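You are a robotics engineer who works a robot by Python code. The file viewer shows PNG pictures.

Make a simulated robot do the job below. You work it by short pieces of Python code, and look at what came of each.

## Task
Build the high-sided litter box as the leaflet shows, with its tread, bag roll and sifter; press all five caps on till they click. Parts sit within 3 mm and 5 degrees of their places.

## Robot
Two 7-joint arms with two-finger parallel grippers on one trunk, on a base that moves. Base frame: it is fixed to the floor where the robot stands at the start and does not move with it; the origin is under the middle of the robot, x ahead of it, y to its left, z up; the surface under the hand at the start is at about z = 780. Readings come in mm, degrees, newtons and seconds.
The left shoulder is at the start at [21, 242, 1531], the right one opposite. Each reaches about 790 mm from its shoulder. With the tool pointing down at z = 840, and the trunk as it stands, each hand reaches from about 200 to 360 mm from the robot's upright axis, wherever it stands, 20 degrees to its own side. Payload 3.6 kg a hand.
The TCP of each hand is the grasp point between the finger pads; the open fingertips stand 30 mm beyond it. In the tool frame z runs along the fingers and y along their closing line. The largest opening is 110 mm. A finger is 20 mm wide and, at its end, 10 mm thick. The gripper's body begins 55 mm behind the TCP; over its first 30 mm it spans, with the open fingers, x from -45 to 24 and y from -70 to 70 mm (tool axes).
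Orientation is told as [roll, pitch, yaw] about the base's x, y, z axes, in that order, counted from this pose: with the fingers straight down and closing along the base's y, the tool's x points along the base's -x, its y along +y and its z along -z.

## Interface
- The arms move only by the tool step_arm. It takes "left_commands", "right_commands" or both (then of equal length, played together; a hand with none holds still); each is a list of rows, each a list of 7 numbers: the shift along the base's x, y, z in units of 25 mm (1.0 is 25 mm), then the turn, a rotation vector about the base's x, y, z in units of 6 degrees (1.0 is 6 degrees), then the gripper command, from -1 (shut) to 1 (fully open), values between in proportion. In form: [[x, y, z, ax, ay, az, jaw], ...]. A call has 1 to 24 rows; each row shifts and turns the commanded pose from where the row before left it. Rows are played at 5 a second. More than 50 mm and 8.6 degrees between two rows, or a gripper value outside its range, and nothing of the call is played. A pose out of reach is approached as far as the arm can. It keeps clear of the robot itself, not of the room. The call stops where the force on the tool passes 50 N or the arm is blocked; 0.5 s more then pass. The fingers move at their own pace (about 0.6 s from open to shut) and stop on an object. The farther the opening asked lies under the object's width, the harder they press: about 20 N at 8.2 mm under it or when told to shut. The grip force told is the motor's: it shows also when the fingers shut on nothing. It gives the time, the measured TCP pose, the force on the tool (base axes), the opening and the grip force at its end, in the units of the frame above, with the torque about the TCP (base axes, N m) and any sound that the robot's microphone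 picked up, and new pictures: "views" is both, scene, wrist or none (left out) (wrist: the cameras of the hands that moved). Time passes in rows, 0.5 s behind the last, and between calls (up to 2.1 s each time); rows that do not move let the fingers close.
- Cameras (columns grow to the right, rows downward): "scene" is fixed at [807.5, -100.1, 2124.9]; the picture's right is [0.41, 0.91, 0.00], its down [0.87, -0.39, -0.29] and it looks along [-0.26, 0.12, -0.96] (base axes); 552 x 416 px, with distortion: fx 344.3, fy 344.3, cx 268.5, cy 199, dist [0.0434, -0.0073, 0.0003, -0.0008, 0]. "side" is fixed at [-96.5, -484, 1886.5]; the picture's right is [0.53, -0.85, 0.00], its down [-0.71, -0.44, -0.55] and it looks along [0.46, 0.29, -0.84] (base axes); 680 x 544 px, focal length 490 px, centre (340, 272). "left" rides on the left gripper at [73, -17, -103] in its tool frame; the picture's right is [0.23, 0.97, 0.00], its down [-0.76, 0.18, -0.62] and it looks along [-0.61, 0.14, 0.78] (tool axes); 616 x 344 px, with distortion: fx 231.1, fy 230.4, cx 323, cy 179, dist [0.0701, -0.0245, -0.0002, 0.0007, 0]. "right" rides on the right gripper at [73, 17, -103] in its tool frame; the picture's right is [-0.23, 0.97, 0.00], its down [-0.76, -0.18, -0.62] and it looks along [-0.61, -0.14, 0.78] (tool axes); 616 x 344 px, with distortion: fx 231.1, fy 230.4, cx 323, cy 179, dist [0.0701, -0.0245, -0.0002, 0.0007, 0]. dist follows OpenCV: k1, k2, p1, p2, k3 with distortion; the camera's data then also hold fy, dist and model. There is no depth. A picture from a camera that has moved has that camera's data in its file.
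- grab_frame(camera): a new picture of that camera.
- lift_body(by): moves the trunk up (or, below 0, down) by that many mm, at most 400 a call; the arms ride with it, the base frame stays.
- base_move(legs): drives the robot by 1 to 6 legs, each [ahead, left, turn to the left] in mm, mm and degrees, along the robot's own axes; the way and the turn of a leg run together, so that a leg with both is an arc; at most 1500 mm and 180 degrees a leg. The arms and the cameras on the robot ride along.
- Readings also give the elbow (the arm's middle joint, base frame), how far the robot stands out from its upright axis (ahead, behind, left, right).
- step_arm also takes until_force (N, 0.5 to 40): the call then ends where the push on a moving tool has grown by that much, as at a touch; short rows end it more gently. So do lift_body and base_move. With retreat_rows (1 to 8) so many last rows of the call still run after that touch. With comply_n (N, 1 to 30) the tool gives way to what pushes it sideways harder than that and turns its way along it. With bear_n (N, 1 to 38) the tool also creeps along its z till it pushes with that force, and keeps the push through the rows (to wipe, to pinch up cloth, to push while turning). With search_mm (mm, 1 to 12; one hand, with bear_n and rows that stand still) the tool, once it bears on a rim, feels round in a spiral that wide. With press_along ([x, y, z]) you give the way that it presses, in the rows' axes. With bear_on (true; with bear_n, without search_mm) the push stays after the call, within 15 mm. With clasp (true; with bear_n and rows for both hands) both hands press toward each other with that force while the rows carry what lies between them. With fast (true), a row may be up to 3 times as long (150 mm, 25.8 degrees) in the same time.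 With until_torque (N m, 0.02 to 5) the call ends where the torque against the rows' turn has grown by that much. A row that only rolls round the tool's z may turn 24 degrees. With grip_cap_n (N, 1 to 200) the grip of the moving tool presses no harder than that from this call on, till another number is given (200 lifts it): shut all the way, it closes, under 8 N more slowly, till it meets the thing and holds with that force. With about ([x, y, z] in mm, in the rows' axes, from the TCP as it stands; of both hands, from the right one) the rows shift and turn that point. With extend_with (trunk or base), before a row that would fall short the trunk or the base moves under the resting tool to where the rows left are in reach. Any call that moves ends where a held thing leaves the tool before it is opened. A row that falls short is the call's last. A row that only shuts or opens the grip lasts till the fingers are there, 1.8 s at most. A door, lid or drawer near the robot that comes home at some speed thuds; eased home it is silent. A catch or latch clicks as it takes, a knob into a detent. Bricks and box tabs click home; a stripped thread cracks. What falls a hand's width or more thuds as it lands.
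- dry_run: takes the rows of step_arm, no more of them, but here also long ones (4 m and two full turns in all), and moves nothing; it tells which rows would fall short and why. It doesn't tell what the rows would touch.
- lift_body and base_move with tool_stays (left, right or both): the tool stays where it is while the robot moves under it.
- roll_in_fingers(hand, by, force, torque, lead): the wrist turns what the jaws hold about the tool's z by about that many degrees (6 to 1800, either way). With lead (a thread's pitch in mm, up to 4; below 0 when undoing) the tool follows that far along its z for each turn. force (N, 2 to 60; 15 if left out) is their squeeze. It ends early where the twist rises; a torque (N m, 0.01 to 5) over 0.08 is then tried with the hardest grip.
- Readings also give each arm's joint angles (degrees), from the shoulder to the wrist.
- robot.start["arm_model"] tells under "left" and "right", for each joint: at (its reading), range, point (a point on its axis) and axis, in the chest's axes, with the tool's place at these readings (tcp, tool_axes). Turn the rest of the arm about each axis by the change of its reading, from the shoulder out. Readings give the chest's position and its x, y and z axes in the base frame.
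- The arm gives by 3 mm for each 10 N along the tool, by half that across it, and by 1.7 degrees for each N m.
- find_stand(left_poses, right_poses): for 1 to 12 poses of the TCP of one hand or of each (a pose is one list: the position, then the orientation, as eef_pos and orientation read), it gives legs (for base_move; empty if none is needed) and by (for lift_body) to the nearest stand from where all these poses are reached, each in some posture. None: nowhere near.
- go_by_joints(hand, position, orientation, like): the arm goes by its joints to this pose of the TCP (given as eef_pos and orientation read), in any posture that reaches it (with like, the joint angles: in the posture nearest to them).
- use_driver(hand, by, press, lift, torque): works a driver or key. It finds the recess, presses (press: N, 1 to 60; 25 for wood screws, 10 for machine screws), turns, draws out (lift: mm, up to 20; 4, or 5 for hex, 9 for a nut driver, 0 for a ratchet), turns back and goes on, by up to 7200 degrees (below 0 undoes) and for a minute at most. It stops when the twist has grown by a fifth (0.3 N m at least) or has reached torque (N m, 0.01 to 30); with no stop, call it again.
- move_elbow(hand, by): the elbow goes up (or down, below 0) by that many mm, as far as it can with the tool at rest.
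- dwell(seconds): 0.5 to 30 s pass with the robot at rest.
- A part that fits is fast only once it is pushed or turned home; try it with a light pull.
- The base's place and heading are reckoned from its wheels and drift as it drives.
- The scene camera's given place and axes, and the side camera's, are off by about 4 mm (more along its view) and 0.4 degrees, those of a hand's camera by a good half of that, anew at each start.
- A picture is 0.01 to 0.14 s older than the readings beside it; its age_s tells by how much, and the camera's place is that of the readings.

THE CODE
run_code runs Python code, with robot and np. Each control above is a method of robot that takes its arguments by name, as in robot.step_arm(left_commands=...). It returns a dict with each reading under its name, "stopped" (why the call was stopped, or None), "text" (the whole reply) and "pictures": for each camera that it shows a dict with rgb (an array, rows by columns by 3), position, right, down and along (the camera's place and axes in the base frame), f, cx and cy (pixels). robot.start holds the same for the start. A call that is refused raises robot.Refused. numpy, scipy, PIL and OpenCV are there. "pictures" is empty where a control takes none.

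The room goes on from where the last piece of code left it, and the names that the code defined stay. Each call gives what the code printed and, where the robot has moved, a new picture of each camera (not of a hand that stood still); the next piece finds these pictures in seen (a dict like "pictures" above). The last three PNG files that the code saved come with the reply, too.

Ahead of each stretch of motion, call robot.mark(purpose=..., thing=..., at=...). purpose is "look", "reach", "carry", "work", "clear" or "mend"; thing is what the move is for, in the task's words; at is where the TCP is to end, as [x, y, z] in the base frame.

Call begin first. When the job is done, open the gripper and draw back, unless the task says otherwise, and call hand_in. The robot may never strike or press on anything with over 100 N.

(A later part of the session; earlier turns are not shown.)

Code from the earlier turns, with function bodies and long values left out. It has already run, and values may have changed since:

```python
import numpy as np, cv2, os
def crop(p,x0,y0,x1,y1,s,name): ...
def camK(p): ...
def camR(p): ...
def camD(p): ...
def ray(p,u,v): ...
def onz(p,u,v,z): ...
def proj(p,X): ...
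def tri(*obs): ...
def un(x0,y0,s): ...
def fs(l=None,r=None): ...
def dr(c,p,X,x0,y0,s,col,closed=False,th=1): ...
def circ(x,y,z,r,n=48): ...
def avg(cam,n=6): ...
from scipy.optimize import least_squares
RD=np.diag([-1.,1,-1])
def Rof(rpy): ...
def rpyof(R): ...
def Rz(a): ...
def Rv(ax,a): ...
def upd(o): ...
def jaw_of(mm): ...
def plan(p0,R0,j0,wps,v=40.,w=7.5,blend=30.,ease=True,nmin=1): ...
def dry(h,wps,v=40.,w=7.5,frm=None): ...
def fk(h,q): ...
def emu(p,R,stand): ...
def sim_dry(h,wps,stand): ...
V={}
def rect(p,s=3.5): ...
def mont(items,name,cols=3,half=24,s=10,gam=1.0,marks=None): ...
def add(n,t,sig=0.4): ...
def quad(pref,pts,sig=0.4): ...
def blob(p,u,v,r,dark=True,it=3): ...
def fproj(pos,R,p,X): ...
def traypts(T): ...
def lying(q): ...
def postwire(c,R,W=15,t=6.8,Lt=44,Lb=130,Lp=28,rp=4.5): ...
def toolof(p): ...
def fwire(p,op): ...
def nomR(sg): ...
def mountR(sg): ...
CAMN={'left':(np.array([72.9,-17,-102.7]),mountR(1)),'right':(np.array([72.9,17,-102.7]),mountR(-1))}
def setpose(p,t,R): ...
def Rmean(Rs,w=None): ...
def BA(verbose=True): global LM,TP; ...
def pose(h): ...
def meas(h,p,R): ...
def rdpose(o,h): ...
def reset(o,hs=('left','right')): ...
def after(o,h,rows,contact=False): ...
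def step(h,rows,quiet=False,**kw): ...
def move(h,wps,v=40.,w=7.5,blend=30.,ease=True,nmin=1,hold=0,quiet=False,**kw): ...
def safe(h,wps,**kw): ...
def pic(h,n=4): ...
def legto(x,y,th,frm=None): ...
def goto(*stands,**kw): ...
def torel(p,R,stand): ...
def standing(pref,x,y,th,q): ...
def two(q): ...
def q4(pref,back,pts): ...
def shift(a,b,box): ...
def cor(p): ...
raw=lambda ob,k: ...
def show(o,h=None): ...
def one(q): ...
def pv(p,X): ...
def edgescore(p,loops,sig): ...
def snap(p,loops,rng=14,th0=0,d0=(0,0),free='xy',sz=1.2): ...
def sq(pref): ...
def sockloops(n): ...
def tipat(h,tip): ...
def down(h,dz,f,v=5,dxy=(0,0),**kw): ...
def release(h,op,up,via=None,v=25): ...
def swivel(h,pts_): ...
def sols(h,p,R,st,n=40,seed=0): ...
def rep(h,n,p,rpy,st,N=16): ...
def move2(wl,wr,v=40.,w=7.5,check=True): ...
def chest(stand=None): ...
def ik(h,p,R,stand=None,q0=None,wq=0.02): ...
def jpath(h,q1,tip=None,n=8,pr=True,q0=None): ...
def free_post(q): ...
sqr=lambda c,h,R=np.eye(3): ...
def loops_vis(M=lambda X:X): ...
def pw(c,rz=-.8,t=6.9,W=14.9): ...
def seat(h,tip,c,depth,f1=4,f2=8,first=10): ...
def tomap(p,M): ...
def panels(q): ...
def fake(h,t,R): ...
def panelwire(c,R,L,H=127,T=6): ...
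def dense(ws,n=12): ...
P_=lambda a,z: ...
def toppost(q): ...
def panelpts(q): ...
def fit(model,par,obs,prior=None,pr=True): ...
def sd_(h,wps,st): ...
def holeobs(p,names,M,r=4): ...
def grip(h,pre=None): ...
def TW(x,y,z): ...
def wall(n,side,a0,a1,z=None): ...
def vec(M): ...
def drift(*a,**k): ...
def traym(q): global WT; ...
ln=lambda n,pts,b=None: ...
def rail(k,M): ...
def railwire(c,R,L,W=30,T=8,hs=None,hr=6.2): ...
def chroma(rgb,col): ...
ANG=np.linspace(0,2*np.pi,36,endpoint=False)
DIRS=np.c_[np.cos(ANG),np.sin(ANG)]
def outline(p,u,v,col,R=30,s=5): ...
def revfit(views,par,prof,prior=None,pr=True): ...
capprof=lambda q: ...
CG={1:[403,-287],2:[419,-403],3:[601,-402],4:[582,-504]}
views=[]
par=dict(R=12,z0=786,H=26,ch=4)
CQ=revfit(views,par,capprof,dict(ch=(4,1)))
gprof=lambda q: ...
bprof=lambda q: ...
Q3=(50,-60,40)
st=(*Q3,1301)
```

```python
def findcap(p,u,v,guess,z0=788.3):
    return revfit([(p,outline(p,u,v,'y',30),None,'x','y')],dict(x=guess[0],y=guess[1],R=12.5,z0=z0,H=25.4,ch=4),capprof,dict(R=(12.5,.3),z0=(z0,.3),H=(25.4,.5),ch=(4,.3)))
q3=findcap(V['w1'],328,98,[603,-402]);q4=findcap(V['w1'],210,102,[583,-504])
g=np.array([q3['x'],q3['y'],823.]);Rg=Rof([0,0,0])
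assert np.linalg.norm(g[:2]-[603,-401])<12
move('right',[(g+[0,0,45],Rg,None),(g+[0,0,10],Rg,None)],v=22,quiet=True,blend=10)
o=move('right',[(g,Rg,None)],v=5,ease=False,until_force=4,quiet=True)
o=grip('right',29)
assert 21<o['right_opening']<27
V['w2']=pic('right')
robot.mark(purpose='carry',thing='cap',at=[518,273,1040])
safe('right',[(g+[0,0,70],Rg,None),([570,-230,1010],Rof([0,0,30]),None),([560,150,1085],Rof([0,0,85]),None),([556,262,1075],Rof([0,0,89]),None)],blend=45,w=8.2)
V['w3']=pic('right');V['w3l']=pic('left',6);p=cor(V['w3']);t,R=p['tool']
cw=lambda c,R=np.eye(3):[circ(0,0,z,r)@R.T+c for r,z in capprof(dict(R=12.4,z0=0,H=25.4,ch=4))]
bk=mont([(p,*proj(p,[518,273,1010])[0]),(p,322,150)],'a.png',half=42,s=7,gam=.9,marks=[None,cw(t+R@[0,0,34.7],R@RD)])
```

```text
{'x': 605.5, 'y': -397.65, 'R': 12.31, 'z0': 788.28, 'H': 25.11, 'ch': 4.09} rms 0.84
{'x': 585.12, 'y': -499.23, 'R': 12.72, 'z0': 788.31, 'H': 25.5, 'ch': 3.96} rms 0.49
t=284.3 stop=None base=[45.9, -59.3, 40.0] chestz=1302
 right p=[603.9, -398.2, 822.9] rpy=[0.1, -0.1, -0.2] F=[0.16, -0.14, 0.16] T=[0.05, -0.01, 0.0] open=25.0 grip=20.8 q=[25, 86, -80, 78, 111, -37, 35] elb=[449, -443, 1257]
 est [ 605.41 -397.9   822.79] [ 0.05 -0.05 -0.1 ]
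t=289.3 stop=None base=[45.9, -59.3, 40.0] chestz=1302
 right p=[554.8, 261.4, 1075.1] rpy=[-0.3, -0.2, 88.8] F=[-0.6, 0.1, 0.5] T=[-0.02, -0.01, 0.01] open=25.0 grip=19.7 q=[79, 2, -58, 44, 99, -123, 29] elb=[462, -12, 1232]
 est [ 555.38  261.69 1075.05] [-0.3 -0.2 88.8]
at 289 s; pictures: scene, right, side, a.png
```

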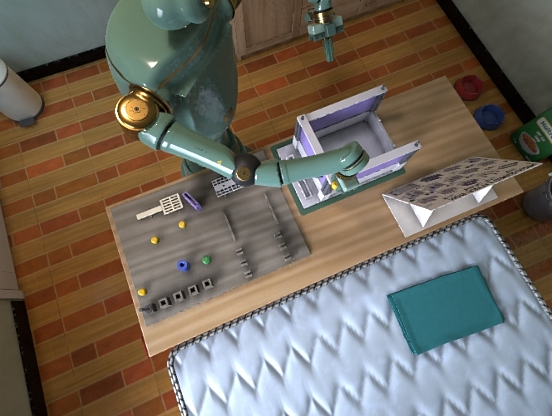

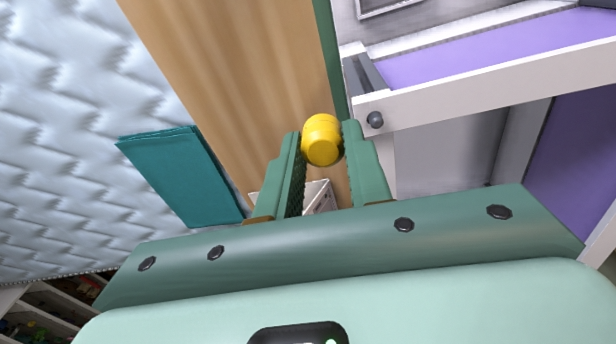

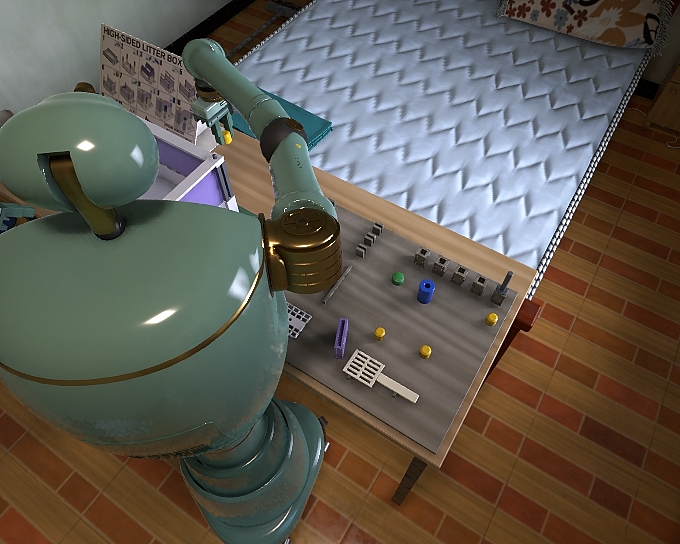

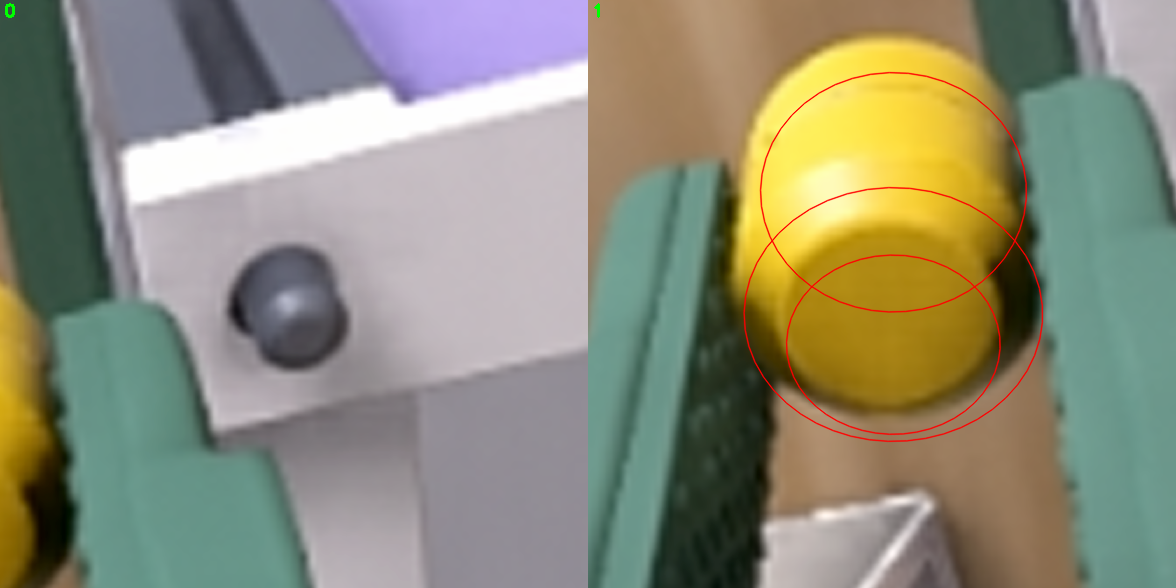

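```python
bk2=mont([(V['w1'],328,98),(V['w2'],322,140),(V['w3'],322,140)],'a.png',half=32,s=7,gam=.9)
def inhand(p):
    t,R=p['tool'];q=dict(p);c,Rc=CAMN[p['cam']];q.pop('raw',None);setpose(q,np.zeros(3),RD.copy());return q
def ell(p,pts): return (np.array(pts)@DIRS.T).max(0)
h2=outline(V['w2'],322,135,'y',40);h3=outline(V['w3'],322,135,'y',40)
print(np.round(h3-h2,1))
```

```text
[-1.6 -2.  -2.2 -2.3 -2.7 -2.7 -2.5 -2.2 -2.  -1.2 -1.4 -2.2 -1.7 -0.6  0.5  1.6  1.3  0.3 -0.6 -0.7  0.6  2.4  2.7  2.9  2.6  2.5  2.5  2.   2.2  1.8  2.1
  2.1  2.1  1.7  0.1 -1. ]
at 289 s; pictures: a.png
```

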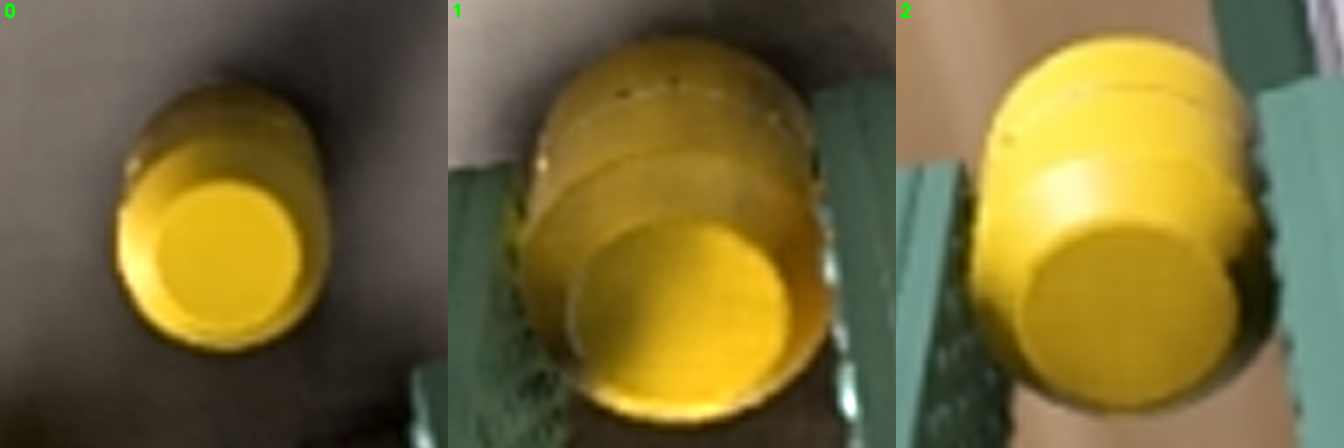

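```python
A96=np.linspace(0,2*np.pi,97)
def cfit(model,par,obs,prior=None,pr=True):
    """model(q)->dict name:(centre,radius[,R]); obs (name,(pic,u,v)) lie on these circles"""
    ks=list(par);C={id(t[0]):cor(t[0]) for n,t in obs}
    def f(x):
        q=dict(zip(ks,x));M=model(q);r=[];ca={}
        for n,t in obs:
            k=(n,id(t[0]))
            if k not in ca:
                m=M[n];X=np.c_[np.cos(A96),np.sin(A96),0*A96]*m[1];X=(X@m[2].T if len(m)>2 else X)+m[0];ca[k]=pv(C[id(t[0])],X)
            U=ca[k];i=np.argmin(np.linalg.norm((U[:-1]+U[1:])/2-t[1:],axis=1));d=U[i+1]-U[i];e=np.array(t[1:])-U[i];r.append((d[0]*e[1]-d[1]*e[0])/np.linalg.norm(d))
        return np.r_[np.array(r)/.4,[(q[k]-m)/s for k,(m,s) in (prior or {}).items()]]
    s=least_squares(f,[par[k] for k in ks],loss='soft_l1',diff_step=1e-5,x_scale=1.0);q=dict(zip(ks,s.x))
    try: sd_=np.sqrt(np.diag(np.linalg.inv(s.jac.T@s.jac)))
    except Exception: sd_=np.zeros(len(ks))
    if pr: print({k:'%.2f±%.2f'%(v,e) for (k,v),e in zip(q.items(),sd_)},'res',np.round(s.fun[:len(obs)]*.4,1).tolist())
    return q
on=lambda n,b,pts:[(n,b(*xy)) for xy in pts]
def capm(q):
    c=np.array([q['x'],q['y'],q['z0']]);return dict(top=(c+[0,0,q['H']],q['r']),ring=(c+[0,0,q['H']-q['ch']],q['R']),bot=(c,q['R']))
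ob=on('top',bk2,[(158,258),(300,255),(229,181),(229,330)])+on('ring',bk2,[(117,240),(330,245),(225,352),(225,135)])+on('bot',bk2,[(222,80)])
ob+=on('top',bk2,[(572,315),(789,315),(680,221),(680,408)])+on('ring',bk2,[(521,285),(836,290),(680,424),(680,150)])+on('bot',bk2,[(680,36),(590,73),(770,70)])
CP=cfit(capm,dict(x=605,y=-398,z0=786,H=25,ch=4,R=12.5,r=8.6),ob,dict(R=(12.55,.15)))
t2,R2=V['w2']['tool'];print('bottom in hand',R2.T@(np.array([CP['x'],CP['y'],CP['z0']])-t2))
def pinm(q):
    c=np.array([q['x'],q['y'],q['z']]);return dict(sh=(c-[0,0,2],5.),hole=(c-[0,0,q.get('h',11.7)],5.))
qp=cfit(pinm,dict(x=518,y=273,z=1016.2),on('sh',bk,[(347,315),(298,368),(256,342),(335,350)])+on('hole',bk,[(288,244),(320,255),(250,262)]),dict(z=(1016.2,.6)))
print(onz(p,*bk(300,318)[1:],1016.2))
```

```text
{'x': '603.48±0.55', 'y': '-397.64±0.20', 'z0': '786.48±1.31', 'H': '25.35±0.83', 'ch': '3.42±0.48', 'R': '13.00±0.22', 'r': '8.94±0.15'} res [-1.9, 1.0, 0.1, 0.3, -0.6, 0.7, 0.6, 0.1, 0.1, 0.1, -0.5, 0.1, -0.0, 0.6, -0.5, 0.1, 0.5, 0.4, -0.3, -0.3]
bottom in hand [ 1.75  0.33 36.28]
{'x': '518.20±0.20', 'y': '274.15±0.35', 'z': '1016.16±0.59'} res [-0.1, -0.1, -0.3, 0.1, -0.1, -0.1, 0.1]
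[ 518.32  272.28 1016.2 ]
at 289 s; pictures: none, as the robot has not moved
```

```python
capin=np.array([2.25,.33,35.3]);pin=np.array([518.2,274.1,1016.2]);Rp=Rof([0,0,89])
def corner(q):
    M=Rz(-.6);c=np.array([q['x'],q['y'],1004.3+q.get('dz',0)]);P=lambda a,b,z=0:c+M@[a,b,z]
    return dict(c0=P(15,-15),c1=P(15,15),n0=P(-100,-15),n1=P(-100,15),l0=P(-15,15,-7.7),l1=P(-15,80,-7.7))
oc=[('c0',bk(131,206)),('c1',bk(213,432)),(('c1','n1'),bk(560,358)),(('c0','n0'),bk(300,164))]
qc=fit(corner,dict(x=518,y=274),oc);ql=fit(corner,dict(x=518,y=274),oc[:1]+[(('l0','l1'),bk(419,410)),(('l0','l1'),bk(426,580))])
safe('right',[(pin-Rp@capin+[5,-2,14],Rp,None),(pin-Rp@capin+[0,0,3.5],Rp,None)],v=18,blend=8)
V['w4']=pic('right');V['w4l']=pic('left',10);p=cor(V['w4']);pl=cor(V['w4l'])
C_=corner(qc);Wc=dense([np.array([C_['n0'],C_['c0'],C_['c1'],C_['n1']]),np.array([C_['l0'],C_['l1']])])
bk=mont([(p,345,125)],'a.png',half=55,s=7,gam=.9,marks=[Wc]);print(tipat('right',capin))
bk1=mont([(pl,*proj(pl,pin)[0])],'b.png',half=16,s=12)
```

```text
{'x': '517.63±0.93', 'y': '275.75±0.31'} res [1.0, 5.5, 0.3, 0.2]
{'x': '518.28±0.21', 'y': '276.04±0.31'} res [0.0, 0.2, 0.2]
t=290.7 stop=None base=[45.9, -59.3, 40.0] chestz=1302
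 right p=[517.7, 276.0, 1053.4] rpy=[0.1, 0.0, 89.2] F=[0.0, -0.4, 0.2] T=[0.01, -0.02, -0.04] open=25.0 grip=20.4 q=[76, -1, -60, 47, 98, -122, 33] elb=[446, -2, 1223]
 est [ 518.31  276.24 1054.53] [ 0.04  0.   89.08]
[ 518.08  274.35 1019.14]
at 291 s; pictures: scene, right, side, a.png, b.png
```

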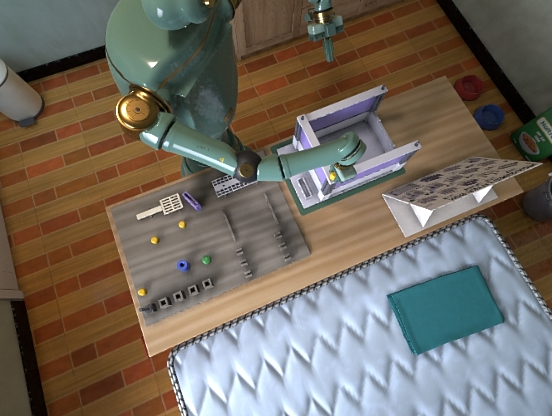

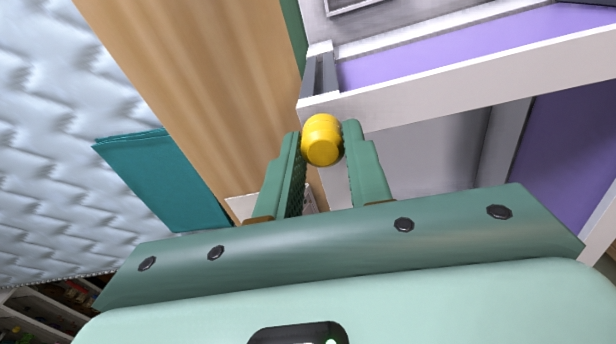

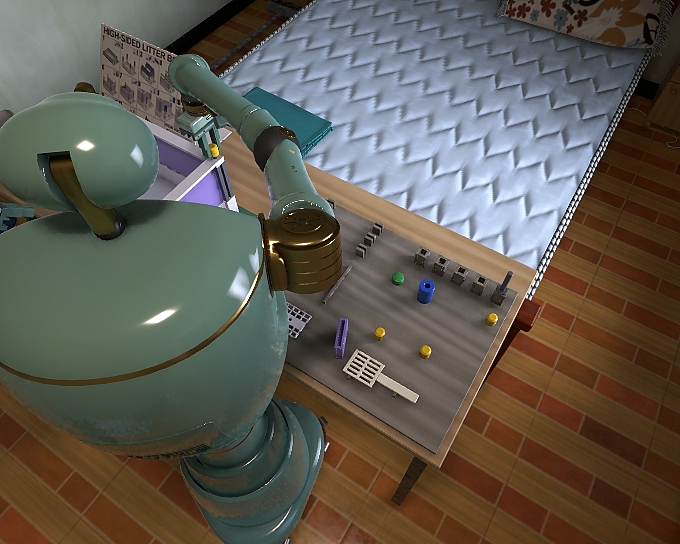

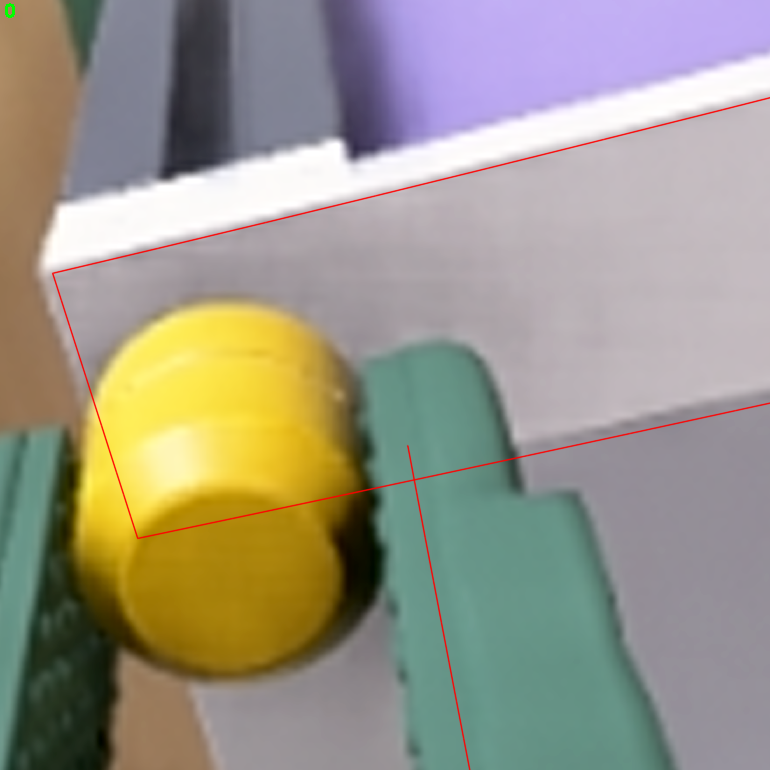

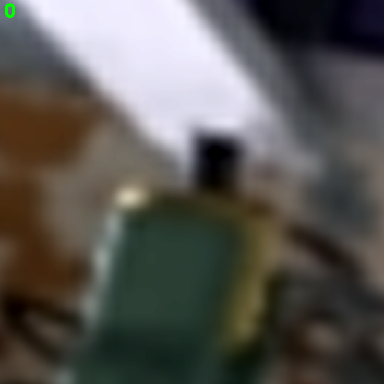

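```python
import inspect
print(pose('right'), tipat('right',capin), pin)
```

```text
(array([ 518.48,  276.58, 1054.44]), array([[-0.02, -1.  , -0.  ],
       [-1.  ,  0.02,  0.  ],
       [-0.  ,  0.  , -1.  ]])) [ 518.08  274.35 1019.14] [ 518.2  274.1 1016.2]
at 291 s; pictures: none, as the robot has not moved
```

```python
robot.mark(purpose='work',thing='yellow cap onto the far right post pin',at=[519,276,1039])
t,R=pose('right'); d=np.array([518.6,274.0,0])-tipat('right',capin); d[2]=0
o=move('right',[(t+d+[0,0,-1.5],R,None),(t+d+[0,0,-19],R,None)],v=4,blend=0,ease=False,until_force=6)
print(o['text']); print(tipat('right',capin))
```

```text
t=292.4 stop=stopped in row 5 (right hand): the force on the tool changed by as much as was asked; the commanded pose now l base=[45.9, -59.3, 40.0] chestz=1302
 right p=[518.2, 277.5, 1042.2] rpy=[0.2, -0.1, 89.2] F=[-1.2, 0.2, 2.0] T=[0.05, 0.04, 0.0] open=25.0 grip=19.8 q=[75, -1, -60, 46, 96, -119, 31] elb=[445, -3, 1217]
 extra {'heard': 'snap'}
 est [ 518.2   277.49 1042.17] [ 0.2 -0.1 89.2]
t: 292.4
left_eef_pos: [114.4, 441.7, 1101.1]
left_orientation: [-0.3, -40.3, 0.1]
left_contact_force: [0.2, 0.1, 0.1]
left_wrist_torque: [-0.01, -0.02, 0.0]
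left_opening: 0.1
left_finger_force: 15.7
left_joint angles: [-17.8, 64.6, 24.3, 130.6, 103.0, -78.2, 9.5]
left_elbow: [-276.6, 357.8, 1176.5]
right_eef_pos: [518.2, 277.5, 1042.2]
right_orientation: [0.2, -0.1, 89.2]
right_contact_force: [-1.2, 0.2, 2.0]
right_wrist_torque: [0.05, 0.04, 0.0]
right_opening: 25.0
right_finger_force: 19.8
right_joint angles: [74.9, -1.1, -60.1, 45.6, 96.1, -119.2, 31.0]
right_elbow: [444.7, -2.6, 1217.4]
right joints allow a turn about the tool's z of: [140.0, -200.0]
trunk travel left (down, up): [-416.0, 347.0]
robot x, y, heading: [45.9, -59.3, 40.0]
stands out: [638.0, 292.0, 605.0, 305.0]
chest position: [62.9, -46.7, 1302.4]
chest axes: [[0.7645, 0.6414, -0.064], [-0.6428, 0.7661, -0.0003], [0.0488, 0.0414, 0.998]]
heard: snap
stopped in row 5 (right hand): the force on the tool changed by as much as was asked; the commanded pose now lies on the row's line, as far along as the tool got
[ 517.72  275.31 1006.87]
at 292 s; pictures: scene, right, side
```

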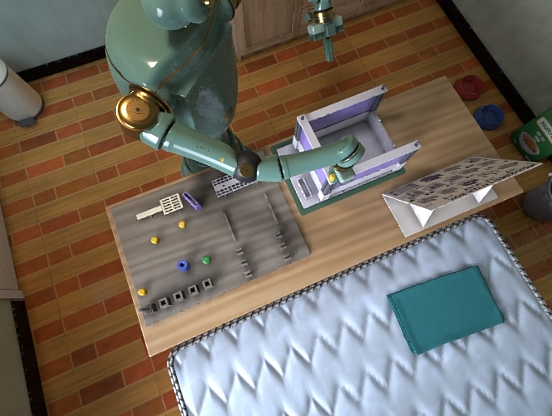

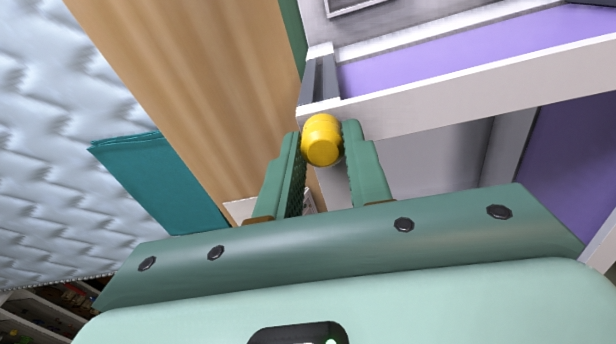

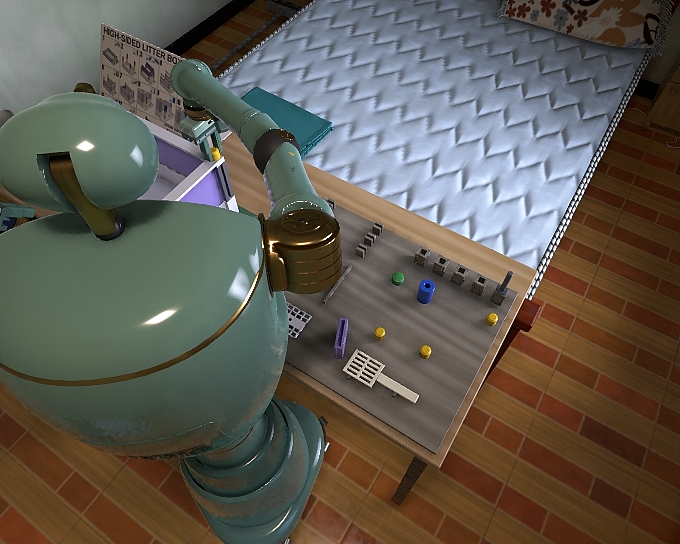

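```python
o=down('right',5,10,v=3); print(tipat('right',capin))
z1=tipat('right',capin)[2]
```

```text
t=293.7 stop=stopped in row 2 (right hand): the force on the tool changed by as much as was asked; the commanded pose now l base=[45.9, -59.3, 40.0] chestz=1302
 right p=[518.4, 277.6, 1042.3] rpy=[0.2, -0.1, 89.2] F=[-0.6, 0.2, 2.0] T=[0.03, 0.09, 0.01] open=25.0 grip=20.3 q=[75, -1, -60, 46, 96, -119, 31] elb=[445, -3, 1217]
 est [ 518.4   277.6  1042.28] [ 0.2 -0.1 89.2]
[ 517.92  275.42 1006.98]
at 294 s; pictures: scene, side
```

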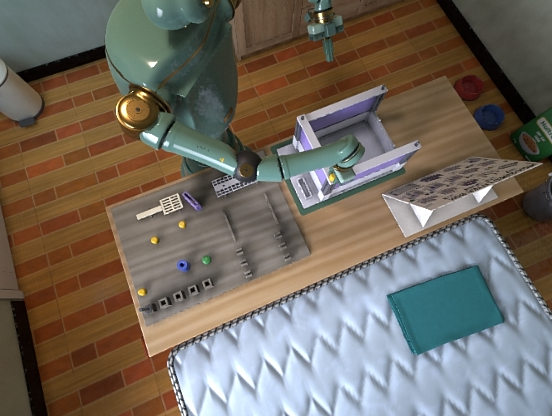

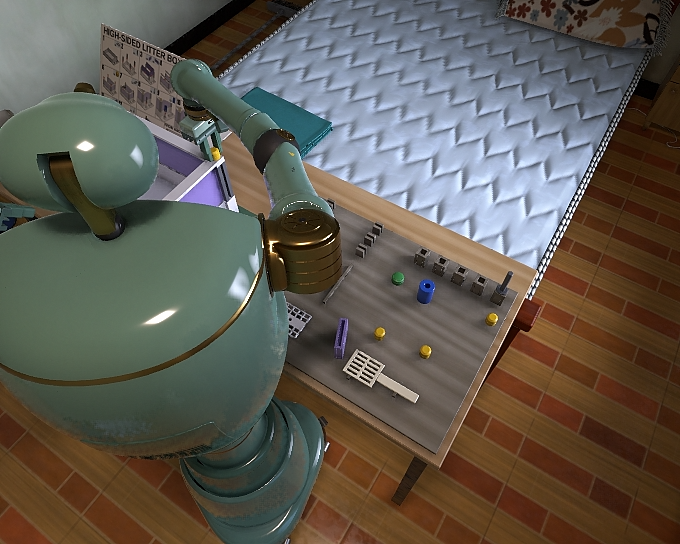

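```python
a=pic('right',3)
t,R=pose('right')
o=move('right',[(t+[0,0,3],R,None)],v=1.5,ease=False,until_force=5,hold=2)
print(o['text']); print(tipat('right',capin))
b=pic('right',3)
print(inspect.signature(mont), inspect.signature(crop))
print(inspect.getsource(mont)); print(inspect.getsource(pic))
```

```text
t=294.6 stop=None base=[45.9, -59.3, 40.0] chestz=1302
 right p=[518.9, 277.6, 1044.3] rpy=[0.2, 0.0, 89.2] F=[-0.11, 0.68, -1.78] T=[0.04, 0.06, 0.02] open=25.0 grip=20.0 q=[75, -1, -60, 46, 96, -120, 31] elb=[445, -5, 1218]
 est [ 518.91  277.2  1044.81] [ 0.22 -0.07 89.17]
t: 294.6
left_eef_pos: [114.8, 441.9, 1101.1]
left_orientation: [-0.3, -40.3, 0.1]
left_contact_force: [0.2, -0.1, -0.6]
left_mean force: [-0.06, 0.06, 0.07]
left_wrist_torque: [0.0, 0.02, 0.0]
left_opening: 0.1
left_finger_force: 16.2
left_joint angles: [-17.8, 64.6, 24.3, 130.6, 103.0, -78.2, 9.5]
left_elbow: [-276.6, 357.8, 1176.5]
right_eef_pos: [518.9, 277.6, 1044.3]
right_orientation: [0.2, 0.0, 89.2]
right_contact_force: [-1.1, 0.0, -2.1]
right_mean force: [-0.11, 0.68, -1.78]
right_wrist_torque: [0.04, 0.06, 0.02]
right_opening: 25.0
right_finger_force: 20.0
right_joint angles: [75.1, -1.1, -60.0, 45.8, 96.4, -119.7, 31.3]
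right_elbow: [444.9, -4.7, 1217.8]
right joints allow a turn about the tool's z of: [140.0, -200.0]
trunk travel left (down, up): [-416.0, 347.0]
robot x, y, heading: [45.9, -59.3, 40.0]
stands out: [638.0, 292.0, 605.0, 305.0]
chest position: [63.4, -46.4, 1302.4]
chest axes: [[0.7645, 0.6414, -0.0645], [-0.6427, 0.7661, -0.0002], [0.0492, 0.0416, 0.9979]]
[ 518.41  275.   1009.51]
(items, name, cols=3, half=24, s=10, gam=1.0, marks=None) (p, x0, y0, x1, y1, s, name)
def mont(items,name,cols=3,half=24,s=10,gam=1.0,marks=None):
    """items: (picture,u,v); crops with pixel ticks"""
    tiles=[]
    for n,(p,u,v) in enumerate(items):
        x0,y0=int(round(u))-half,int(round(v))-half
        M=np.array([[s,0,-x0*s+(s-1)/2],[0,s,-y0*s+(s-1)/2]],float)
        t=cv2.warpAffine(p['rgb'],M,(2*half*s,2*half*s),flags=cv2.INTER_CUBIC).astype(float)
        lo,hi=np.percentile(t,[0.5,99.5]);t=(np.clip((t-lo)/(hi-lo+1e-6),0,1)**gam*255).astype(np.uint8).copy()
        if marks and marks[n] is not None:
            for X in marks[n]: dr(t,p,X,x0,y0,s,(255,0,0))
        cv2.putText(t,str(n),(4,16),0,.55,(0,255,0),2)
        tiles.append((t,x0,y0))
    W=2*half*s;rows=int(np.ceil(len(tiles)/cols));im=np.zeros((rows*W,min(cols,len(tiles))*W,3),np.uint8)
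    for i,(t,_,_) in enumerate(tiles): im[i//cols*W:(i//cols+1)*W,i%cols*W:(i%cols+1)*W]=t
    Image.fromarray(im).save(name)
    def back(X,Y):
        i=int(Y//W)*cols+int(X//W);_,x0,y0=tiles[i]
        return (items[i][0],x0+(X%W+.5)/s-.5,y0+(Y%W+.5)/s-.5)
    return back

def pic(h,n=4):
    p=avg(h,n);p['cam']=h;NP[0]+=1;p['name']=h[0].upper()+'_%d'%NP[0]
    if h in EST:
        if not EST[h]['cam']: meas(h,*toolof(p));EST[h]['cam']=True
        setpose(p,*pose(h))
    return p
at 295 s; pictures: scene, side
```

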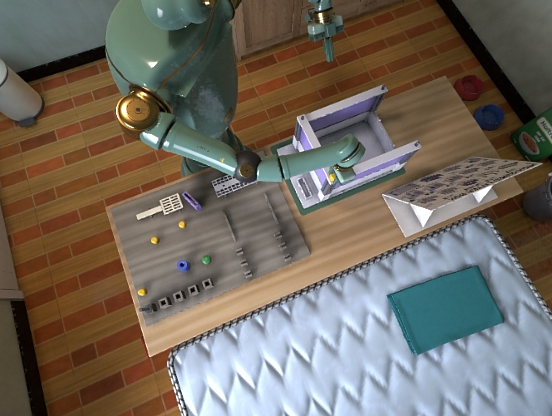

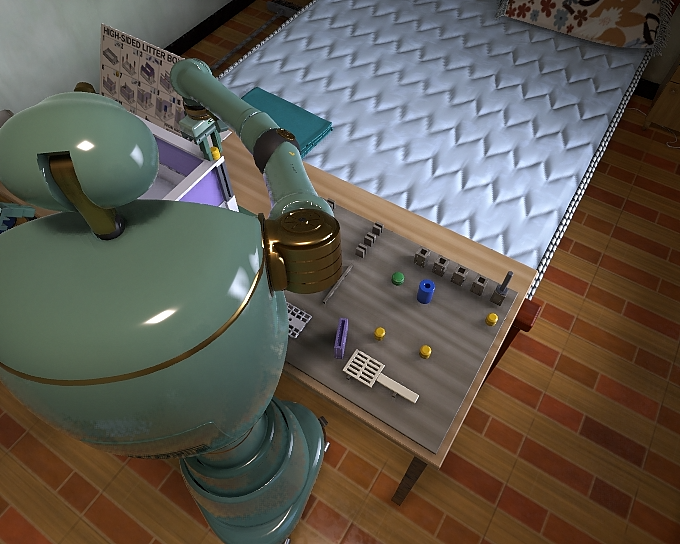

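```python
o=down('right',6,5,v=3); print(tipat('right',capin))
c=pic('right',3)
mont([(a,321,120),(b,321,120),(c,321,120)],'m.png',half=45,s=5)
```

```text
t=295.7 stop=stopped in row 2 (right hand): the force on the tool changed by as much as was asked; the commanded pose now l base=[45.9, -59.3, 40.0] chestz=1302
 right p=[517.7, 277.6, 1042.7] rpy=[0.1, 0.0, 89.2] F=[-0.3, 0.4, 1.2] T=[-0.01, 0.0, -0.06] open=25.0 grip=19.7 q=[75, -1, -60, 46, 96, -119, 31] elb=[443, -2, 1213]
 est [ 517.71  277.6  1042.68] [ 0.1 -0.  89.2]
[ 517.28  275.35 1007.38]
at 296 s; pictures: scene, side, m.png
```

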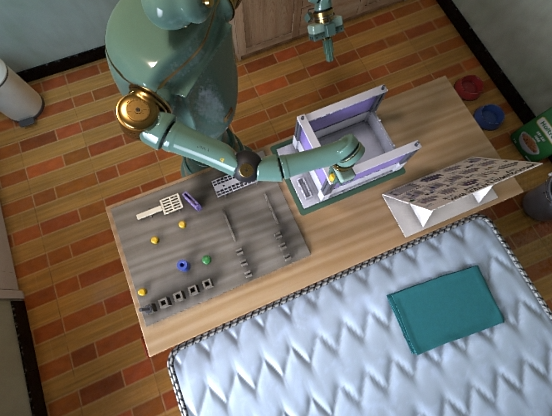

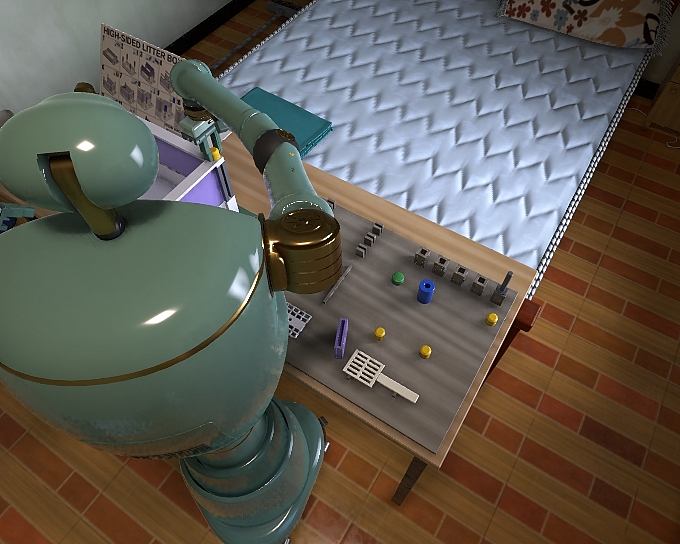

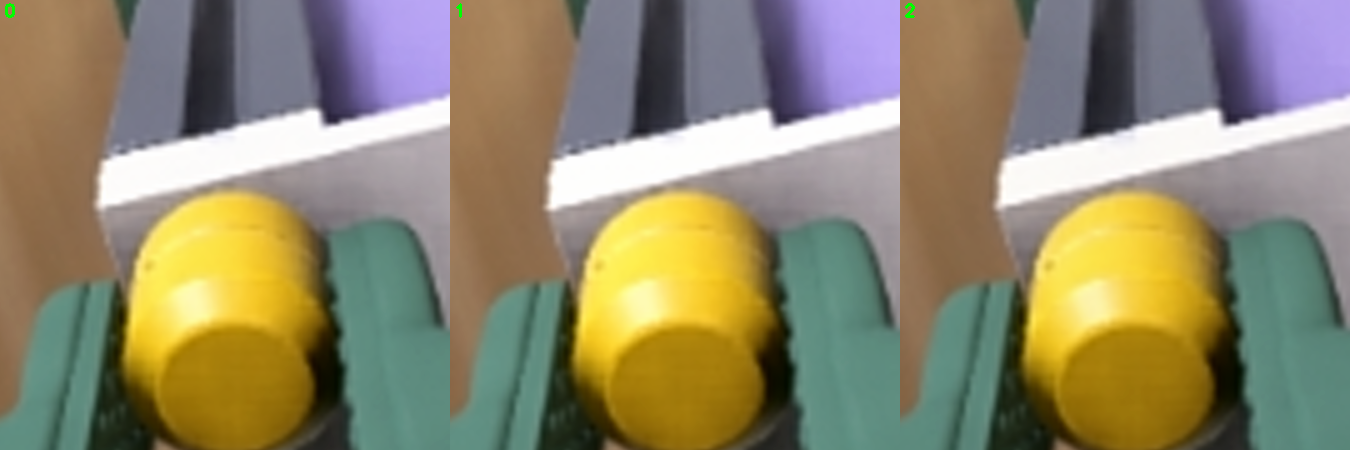

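```python
robot.mark(purpose='clear',thing='yellow cap on the far right post',at=[518,277,1068])
release('right',50,0)
t,R=pose('right')
robot.mark(purpose='reach',thing='second yellow cap',at=[585,-499,823])
o=safe('right',[(t+[0,0,28],R,None),([545,120,1060],Rof([0,0,65]),None),([575,-400,930],Rof([0,0,5]),jaw_of(55)),([580,-499,872],Rof([0,0,0]),None)],blend=25)
w5=pic('right',4)
print(proj(cor(w5),np.array([585.1,-499.2,800])))
```

```text
t=301.9 stop=None base=[45.9, -59.3, 40.0] chestz=1302
 right p=[582.5, -499.6, 871.9] rpy=[-0.1, 0.0, 0.1] F=[-0.4, -0.3, 1.4] T=[-0.01, 0.0, 0.03] open=55.3 grip=0.0 q=[28, 97, -94, 77, 140, -32, 3] elb=[430, -464, 1307]
 est [ 581.62 -499.39  871.94] [-0.08 -0.    0.08]
[[324.3  117.58]]
at 302 s; pictures: scene, right, side
```

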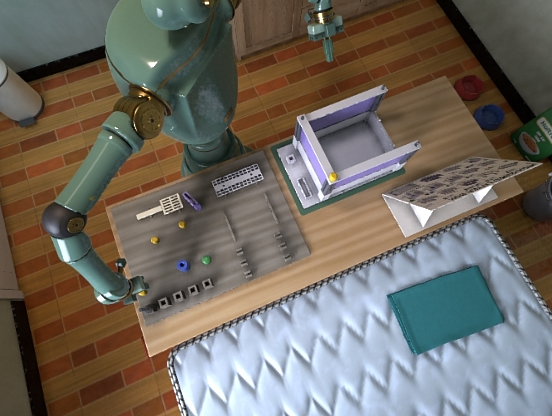

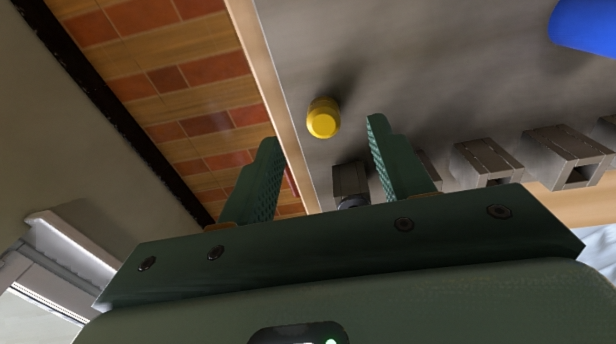

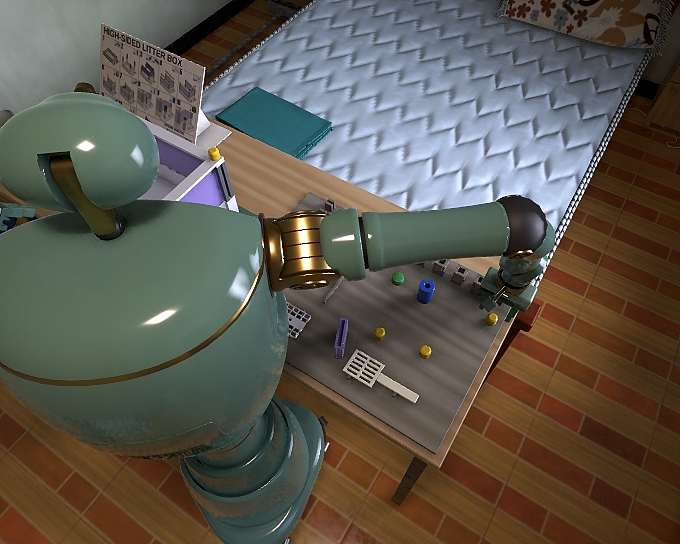

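```python
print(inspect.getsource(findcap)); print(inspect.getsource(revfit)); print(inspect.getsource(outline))
bk=mont([(w5,323,118)],'m.png',half=30,s=14)
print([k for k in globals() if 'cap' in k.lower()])
```

```text
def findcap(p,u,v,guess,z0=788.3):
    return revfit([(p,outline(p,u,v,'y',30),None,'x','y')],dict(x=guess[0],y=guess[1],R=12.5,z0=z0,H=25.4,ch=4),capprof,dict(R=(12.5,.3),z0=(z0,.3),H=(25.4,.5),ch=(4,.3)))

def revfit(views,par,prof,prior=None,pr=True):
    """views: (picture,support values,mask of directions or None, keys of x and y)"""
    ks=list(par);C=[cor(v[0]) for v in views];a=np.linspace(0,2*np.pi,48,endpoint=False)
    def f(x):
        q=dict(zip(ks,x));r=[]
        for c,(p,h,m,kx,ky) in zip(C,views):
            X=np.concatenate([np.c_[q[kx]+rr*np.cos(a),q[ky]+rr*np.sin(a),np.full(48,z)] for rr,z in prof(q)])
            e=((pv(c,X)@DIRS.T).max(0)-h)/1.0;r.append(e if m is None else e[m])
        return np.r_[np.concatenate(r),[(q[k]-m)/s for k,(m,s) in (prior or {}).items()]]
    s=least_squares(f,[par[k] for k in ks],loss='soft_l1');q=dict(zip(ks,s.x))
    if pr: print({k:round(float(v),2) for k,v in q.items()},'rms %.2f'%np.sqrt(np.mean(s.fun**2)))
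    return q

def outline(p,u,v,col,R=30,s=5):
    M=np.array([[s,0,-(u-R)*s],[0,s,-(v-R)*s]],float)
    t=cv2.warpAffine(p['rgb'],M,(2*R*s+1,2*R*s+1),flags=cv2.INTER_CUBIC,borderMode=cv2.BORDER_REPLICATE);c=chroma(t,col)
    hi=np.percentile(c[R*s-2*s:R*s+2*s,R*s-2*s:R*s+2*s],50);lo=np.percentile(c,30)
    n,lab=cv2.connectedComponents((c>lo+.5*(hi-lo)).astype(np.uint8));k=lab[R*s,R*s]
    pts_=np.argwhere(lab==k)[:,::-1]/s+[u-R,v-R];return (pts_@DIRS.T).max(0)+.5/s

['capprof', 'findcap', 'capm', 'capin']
at 302 s; pictures: m.png
```

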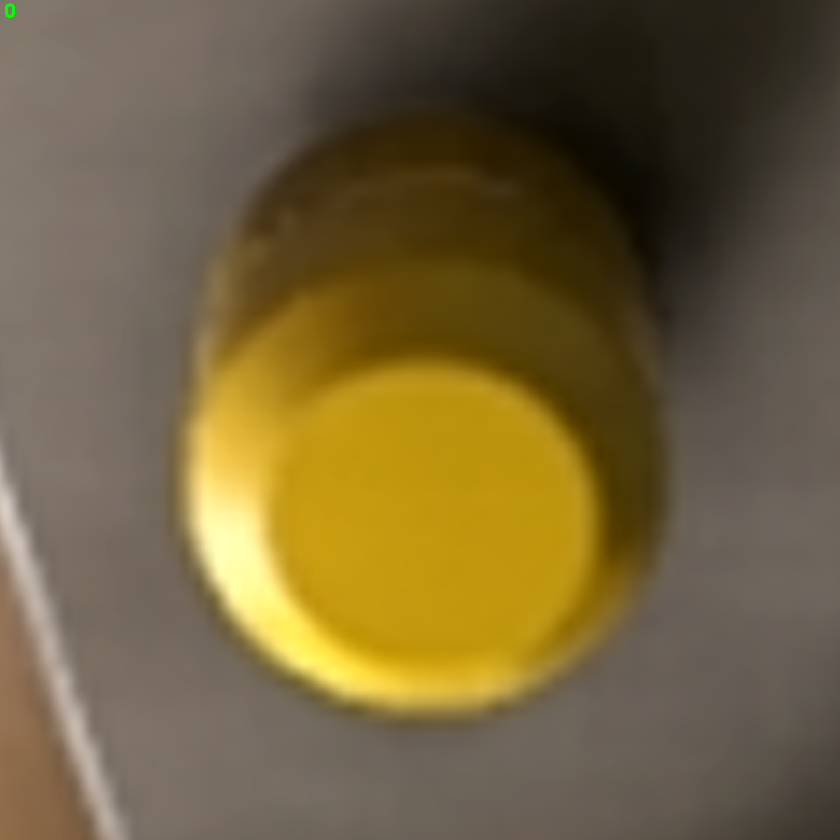

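```python
obs=on('top',bk,[(430,360),(530,392),(600,520),(565,612),(430,664),(310,615),(268,520),(320,402)])+on('ring',bk,[(185,500),(240,635),(430,716),(600,635),(668,500),(430,256),(290,300),(580,310)])+on('bot',bk,[(430,108),(290,165),(570,170)])
q=cfit(capm,dict(x=585,y=-499,z0=787.5,H=25.4,r=8.5,R=12.7,ch=4),obs,dict(z0=(787.5,.4),H=(25.4,.4),R=(12.75,.2),ch=(4.3,.5)))
cap4=q
```

```text
{'x': '584.92±0.28', 'y': '-499.99±0.16', 'z0': '787.51±0.40', 'H': '25.30±0.38', 'r': '8.79±0.15', 'R': '12.89±0.14', 'ch': '3.51±0.56'} res [0.2, 0.1, 0.3, 0.3, -0.5, -0.4, -0.2, -0.0, 0.5, 0.8, 0.7, -0.2, -0.0, 0.1, 0.0, -0.1, 0.1, -0.3, -0.6]
at 302 s; pictures: none, as the robot has not moved
```

```python
o=move('right',[([584.9,-500,845],Rof([0,0,0]),jaw_of(46)),([584.9,-500,823],Rof([0,0,0]),jaw_of(40))],v=20,until_force=8)
o=grip('right',32)
tg=pose('right')[0]
for yw in (89,60,40):
    dry('right',[(tg+[0,0,60],Rof([0,0,0]),None),([400,-50,1040],Rof([0,0,yw*.7]),None),([268,238,1065],Rof([0,0,yw]),None),([268,277,1055],Rof([0,0,yw]),None),([268,277,1040],Rof([0,0,yw]),None)])
```

```text
t=304.7 stop=None base=[45.9, -59.3, 40.0] chestz=1302
 right p=[584.2, -500.3, 822.3] rpy=[0.0, 0.3, -0.4] F=[0.5, -0.1, -0.3] T=[-0.05, 0.0, 0.02] open=40.3 grip=0.1 q=[26, 88, -96, 66, 148, -31, -5] elb=[440, -446, 1261]
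 est [ 584.68 -500.1   822.78] [ 0.   0.3 -0.4]
t=306.1 stop=None base=[45.9, -59.3, 40.0] chestz=1302
 right p=[584.5, -500.2, 822.8] rpy=[0.1, 0.2, -0.3] F=[0.07, 0.07, 0.28] T=[0.01, -0.01, 0.03] open=24.5 grip=20.4 q=[27, 88, -96, 66, 148, -31, -4] elb=[442, -448, 1260]
 est [ 584.68 -500.1   822.78] [ 0.   0.3 -0.4]
23 right hand would fall short: row 12, 13 (row 12: joint 4 at its end (1 is at the shoulder); short by 44.0 mm and 5.0 degrees; another posture of the arm reaches the last pose; with extend_with the robot looks for a place from which the rows are in reach)
23 right hand would fall short: row 12, 13 (row 12: joint 4 at its end (1 is at the shoulder); short by 44.0 mm and 4.0 degrees; another posture of the arm reaches the last pose; with extend_with the robot looks for a place from which the rows are in reach)
23 right hand would fall short: row 12, 13 (row 12: joint 4 at its end (1 is at the shoulder); short by 44.0 mm and 2.0 degrees; another posture of the arm reaches the last pose; with extend_with the robot looks for a place from which the rows are in reach)
at 306 s; pictures: scene, right, side
```

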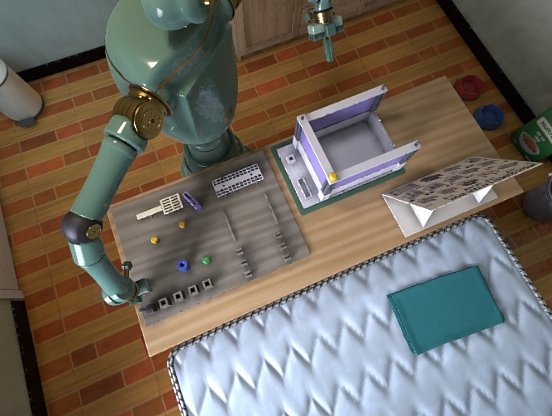

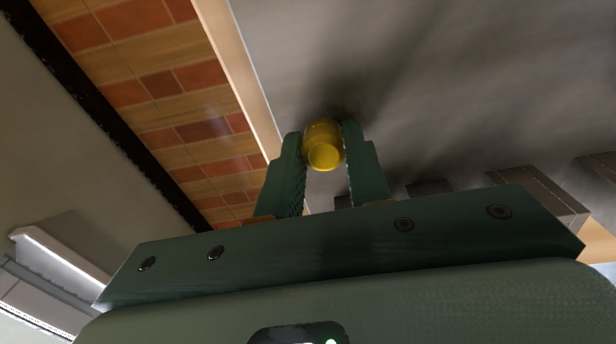

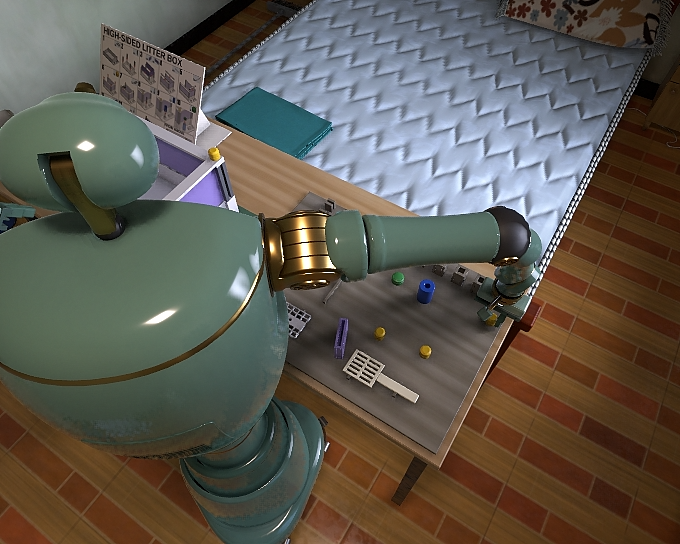

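```python
for yw in (89,60):
    dry('right',[(tg+[0,0,60],Rof([0,0,0]),None),([520,-150,960],Rof([0,0,yw*.5]),None),([400,110,1045],Rof([0,0,yw*.9]),None),([268,238,1065],Rof([0,0,yw]),None),([268,277,1055],Rof([0,0,yw]),None),([268,277,1040],Rof([0,0,yw]),None)])
```

```text
23 every row is in reach
23 every row is in reach
at 306 s; pictures: scene, side
```

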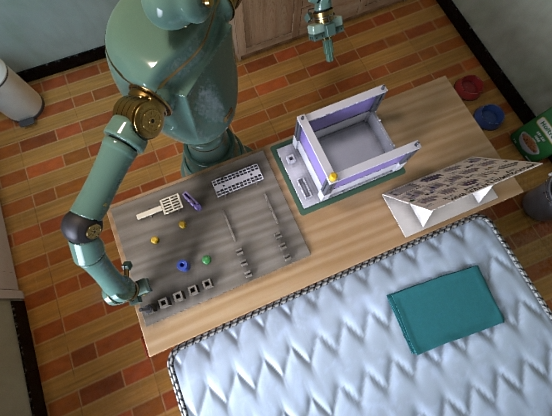

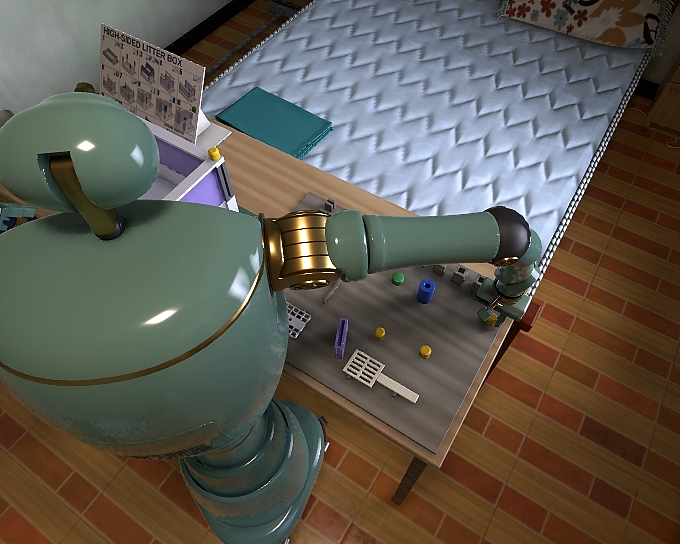

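```python
robot.mark(purpose='carry',thing='second yellow cap to the near right post',at=[268,279,1055])
o=safe('right',[(tg+[0,0,60],Rof([0,0,0]),None),([520,-150,960],Rof([0,0,45]),None),([410,140,1060],Rof([0,0,82]),None),([303,279,1063],Rof([0,0,89]),None)],blend=40)
w6=pic('right',5)
u,v=proj(cor(w6),np.array([268,278,1012]))[0];print(u,v)
bk=mont([(w6,u,v),(w6,321,140)],'m.png',half=32,s=12,cols=2)
```

```text
t=312.2 stop=None base=[45.9, -59.3, 40.0] chestz=1302
 right p=[301.2, 277.5, 1064.1] rpy=[0.1, -0.5, 89.2] F=[-1.0, 0.0, -0.1] T=[0.03, 0.01, 0.0] open=24.5 grip=20.0 q=[74, -6, -74, 78, 112, -128, 76] elb=[419, 13, 1201]
 est [ 301.81  278.06 1063.49] [ 0.05 -0.45 89.19]
371.1661564547854 112.46579766207908
at 312 s; pictures: scene, right, side, m.png
```

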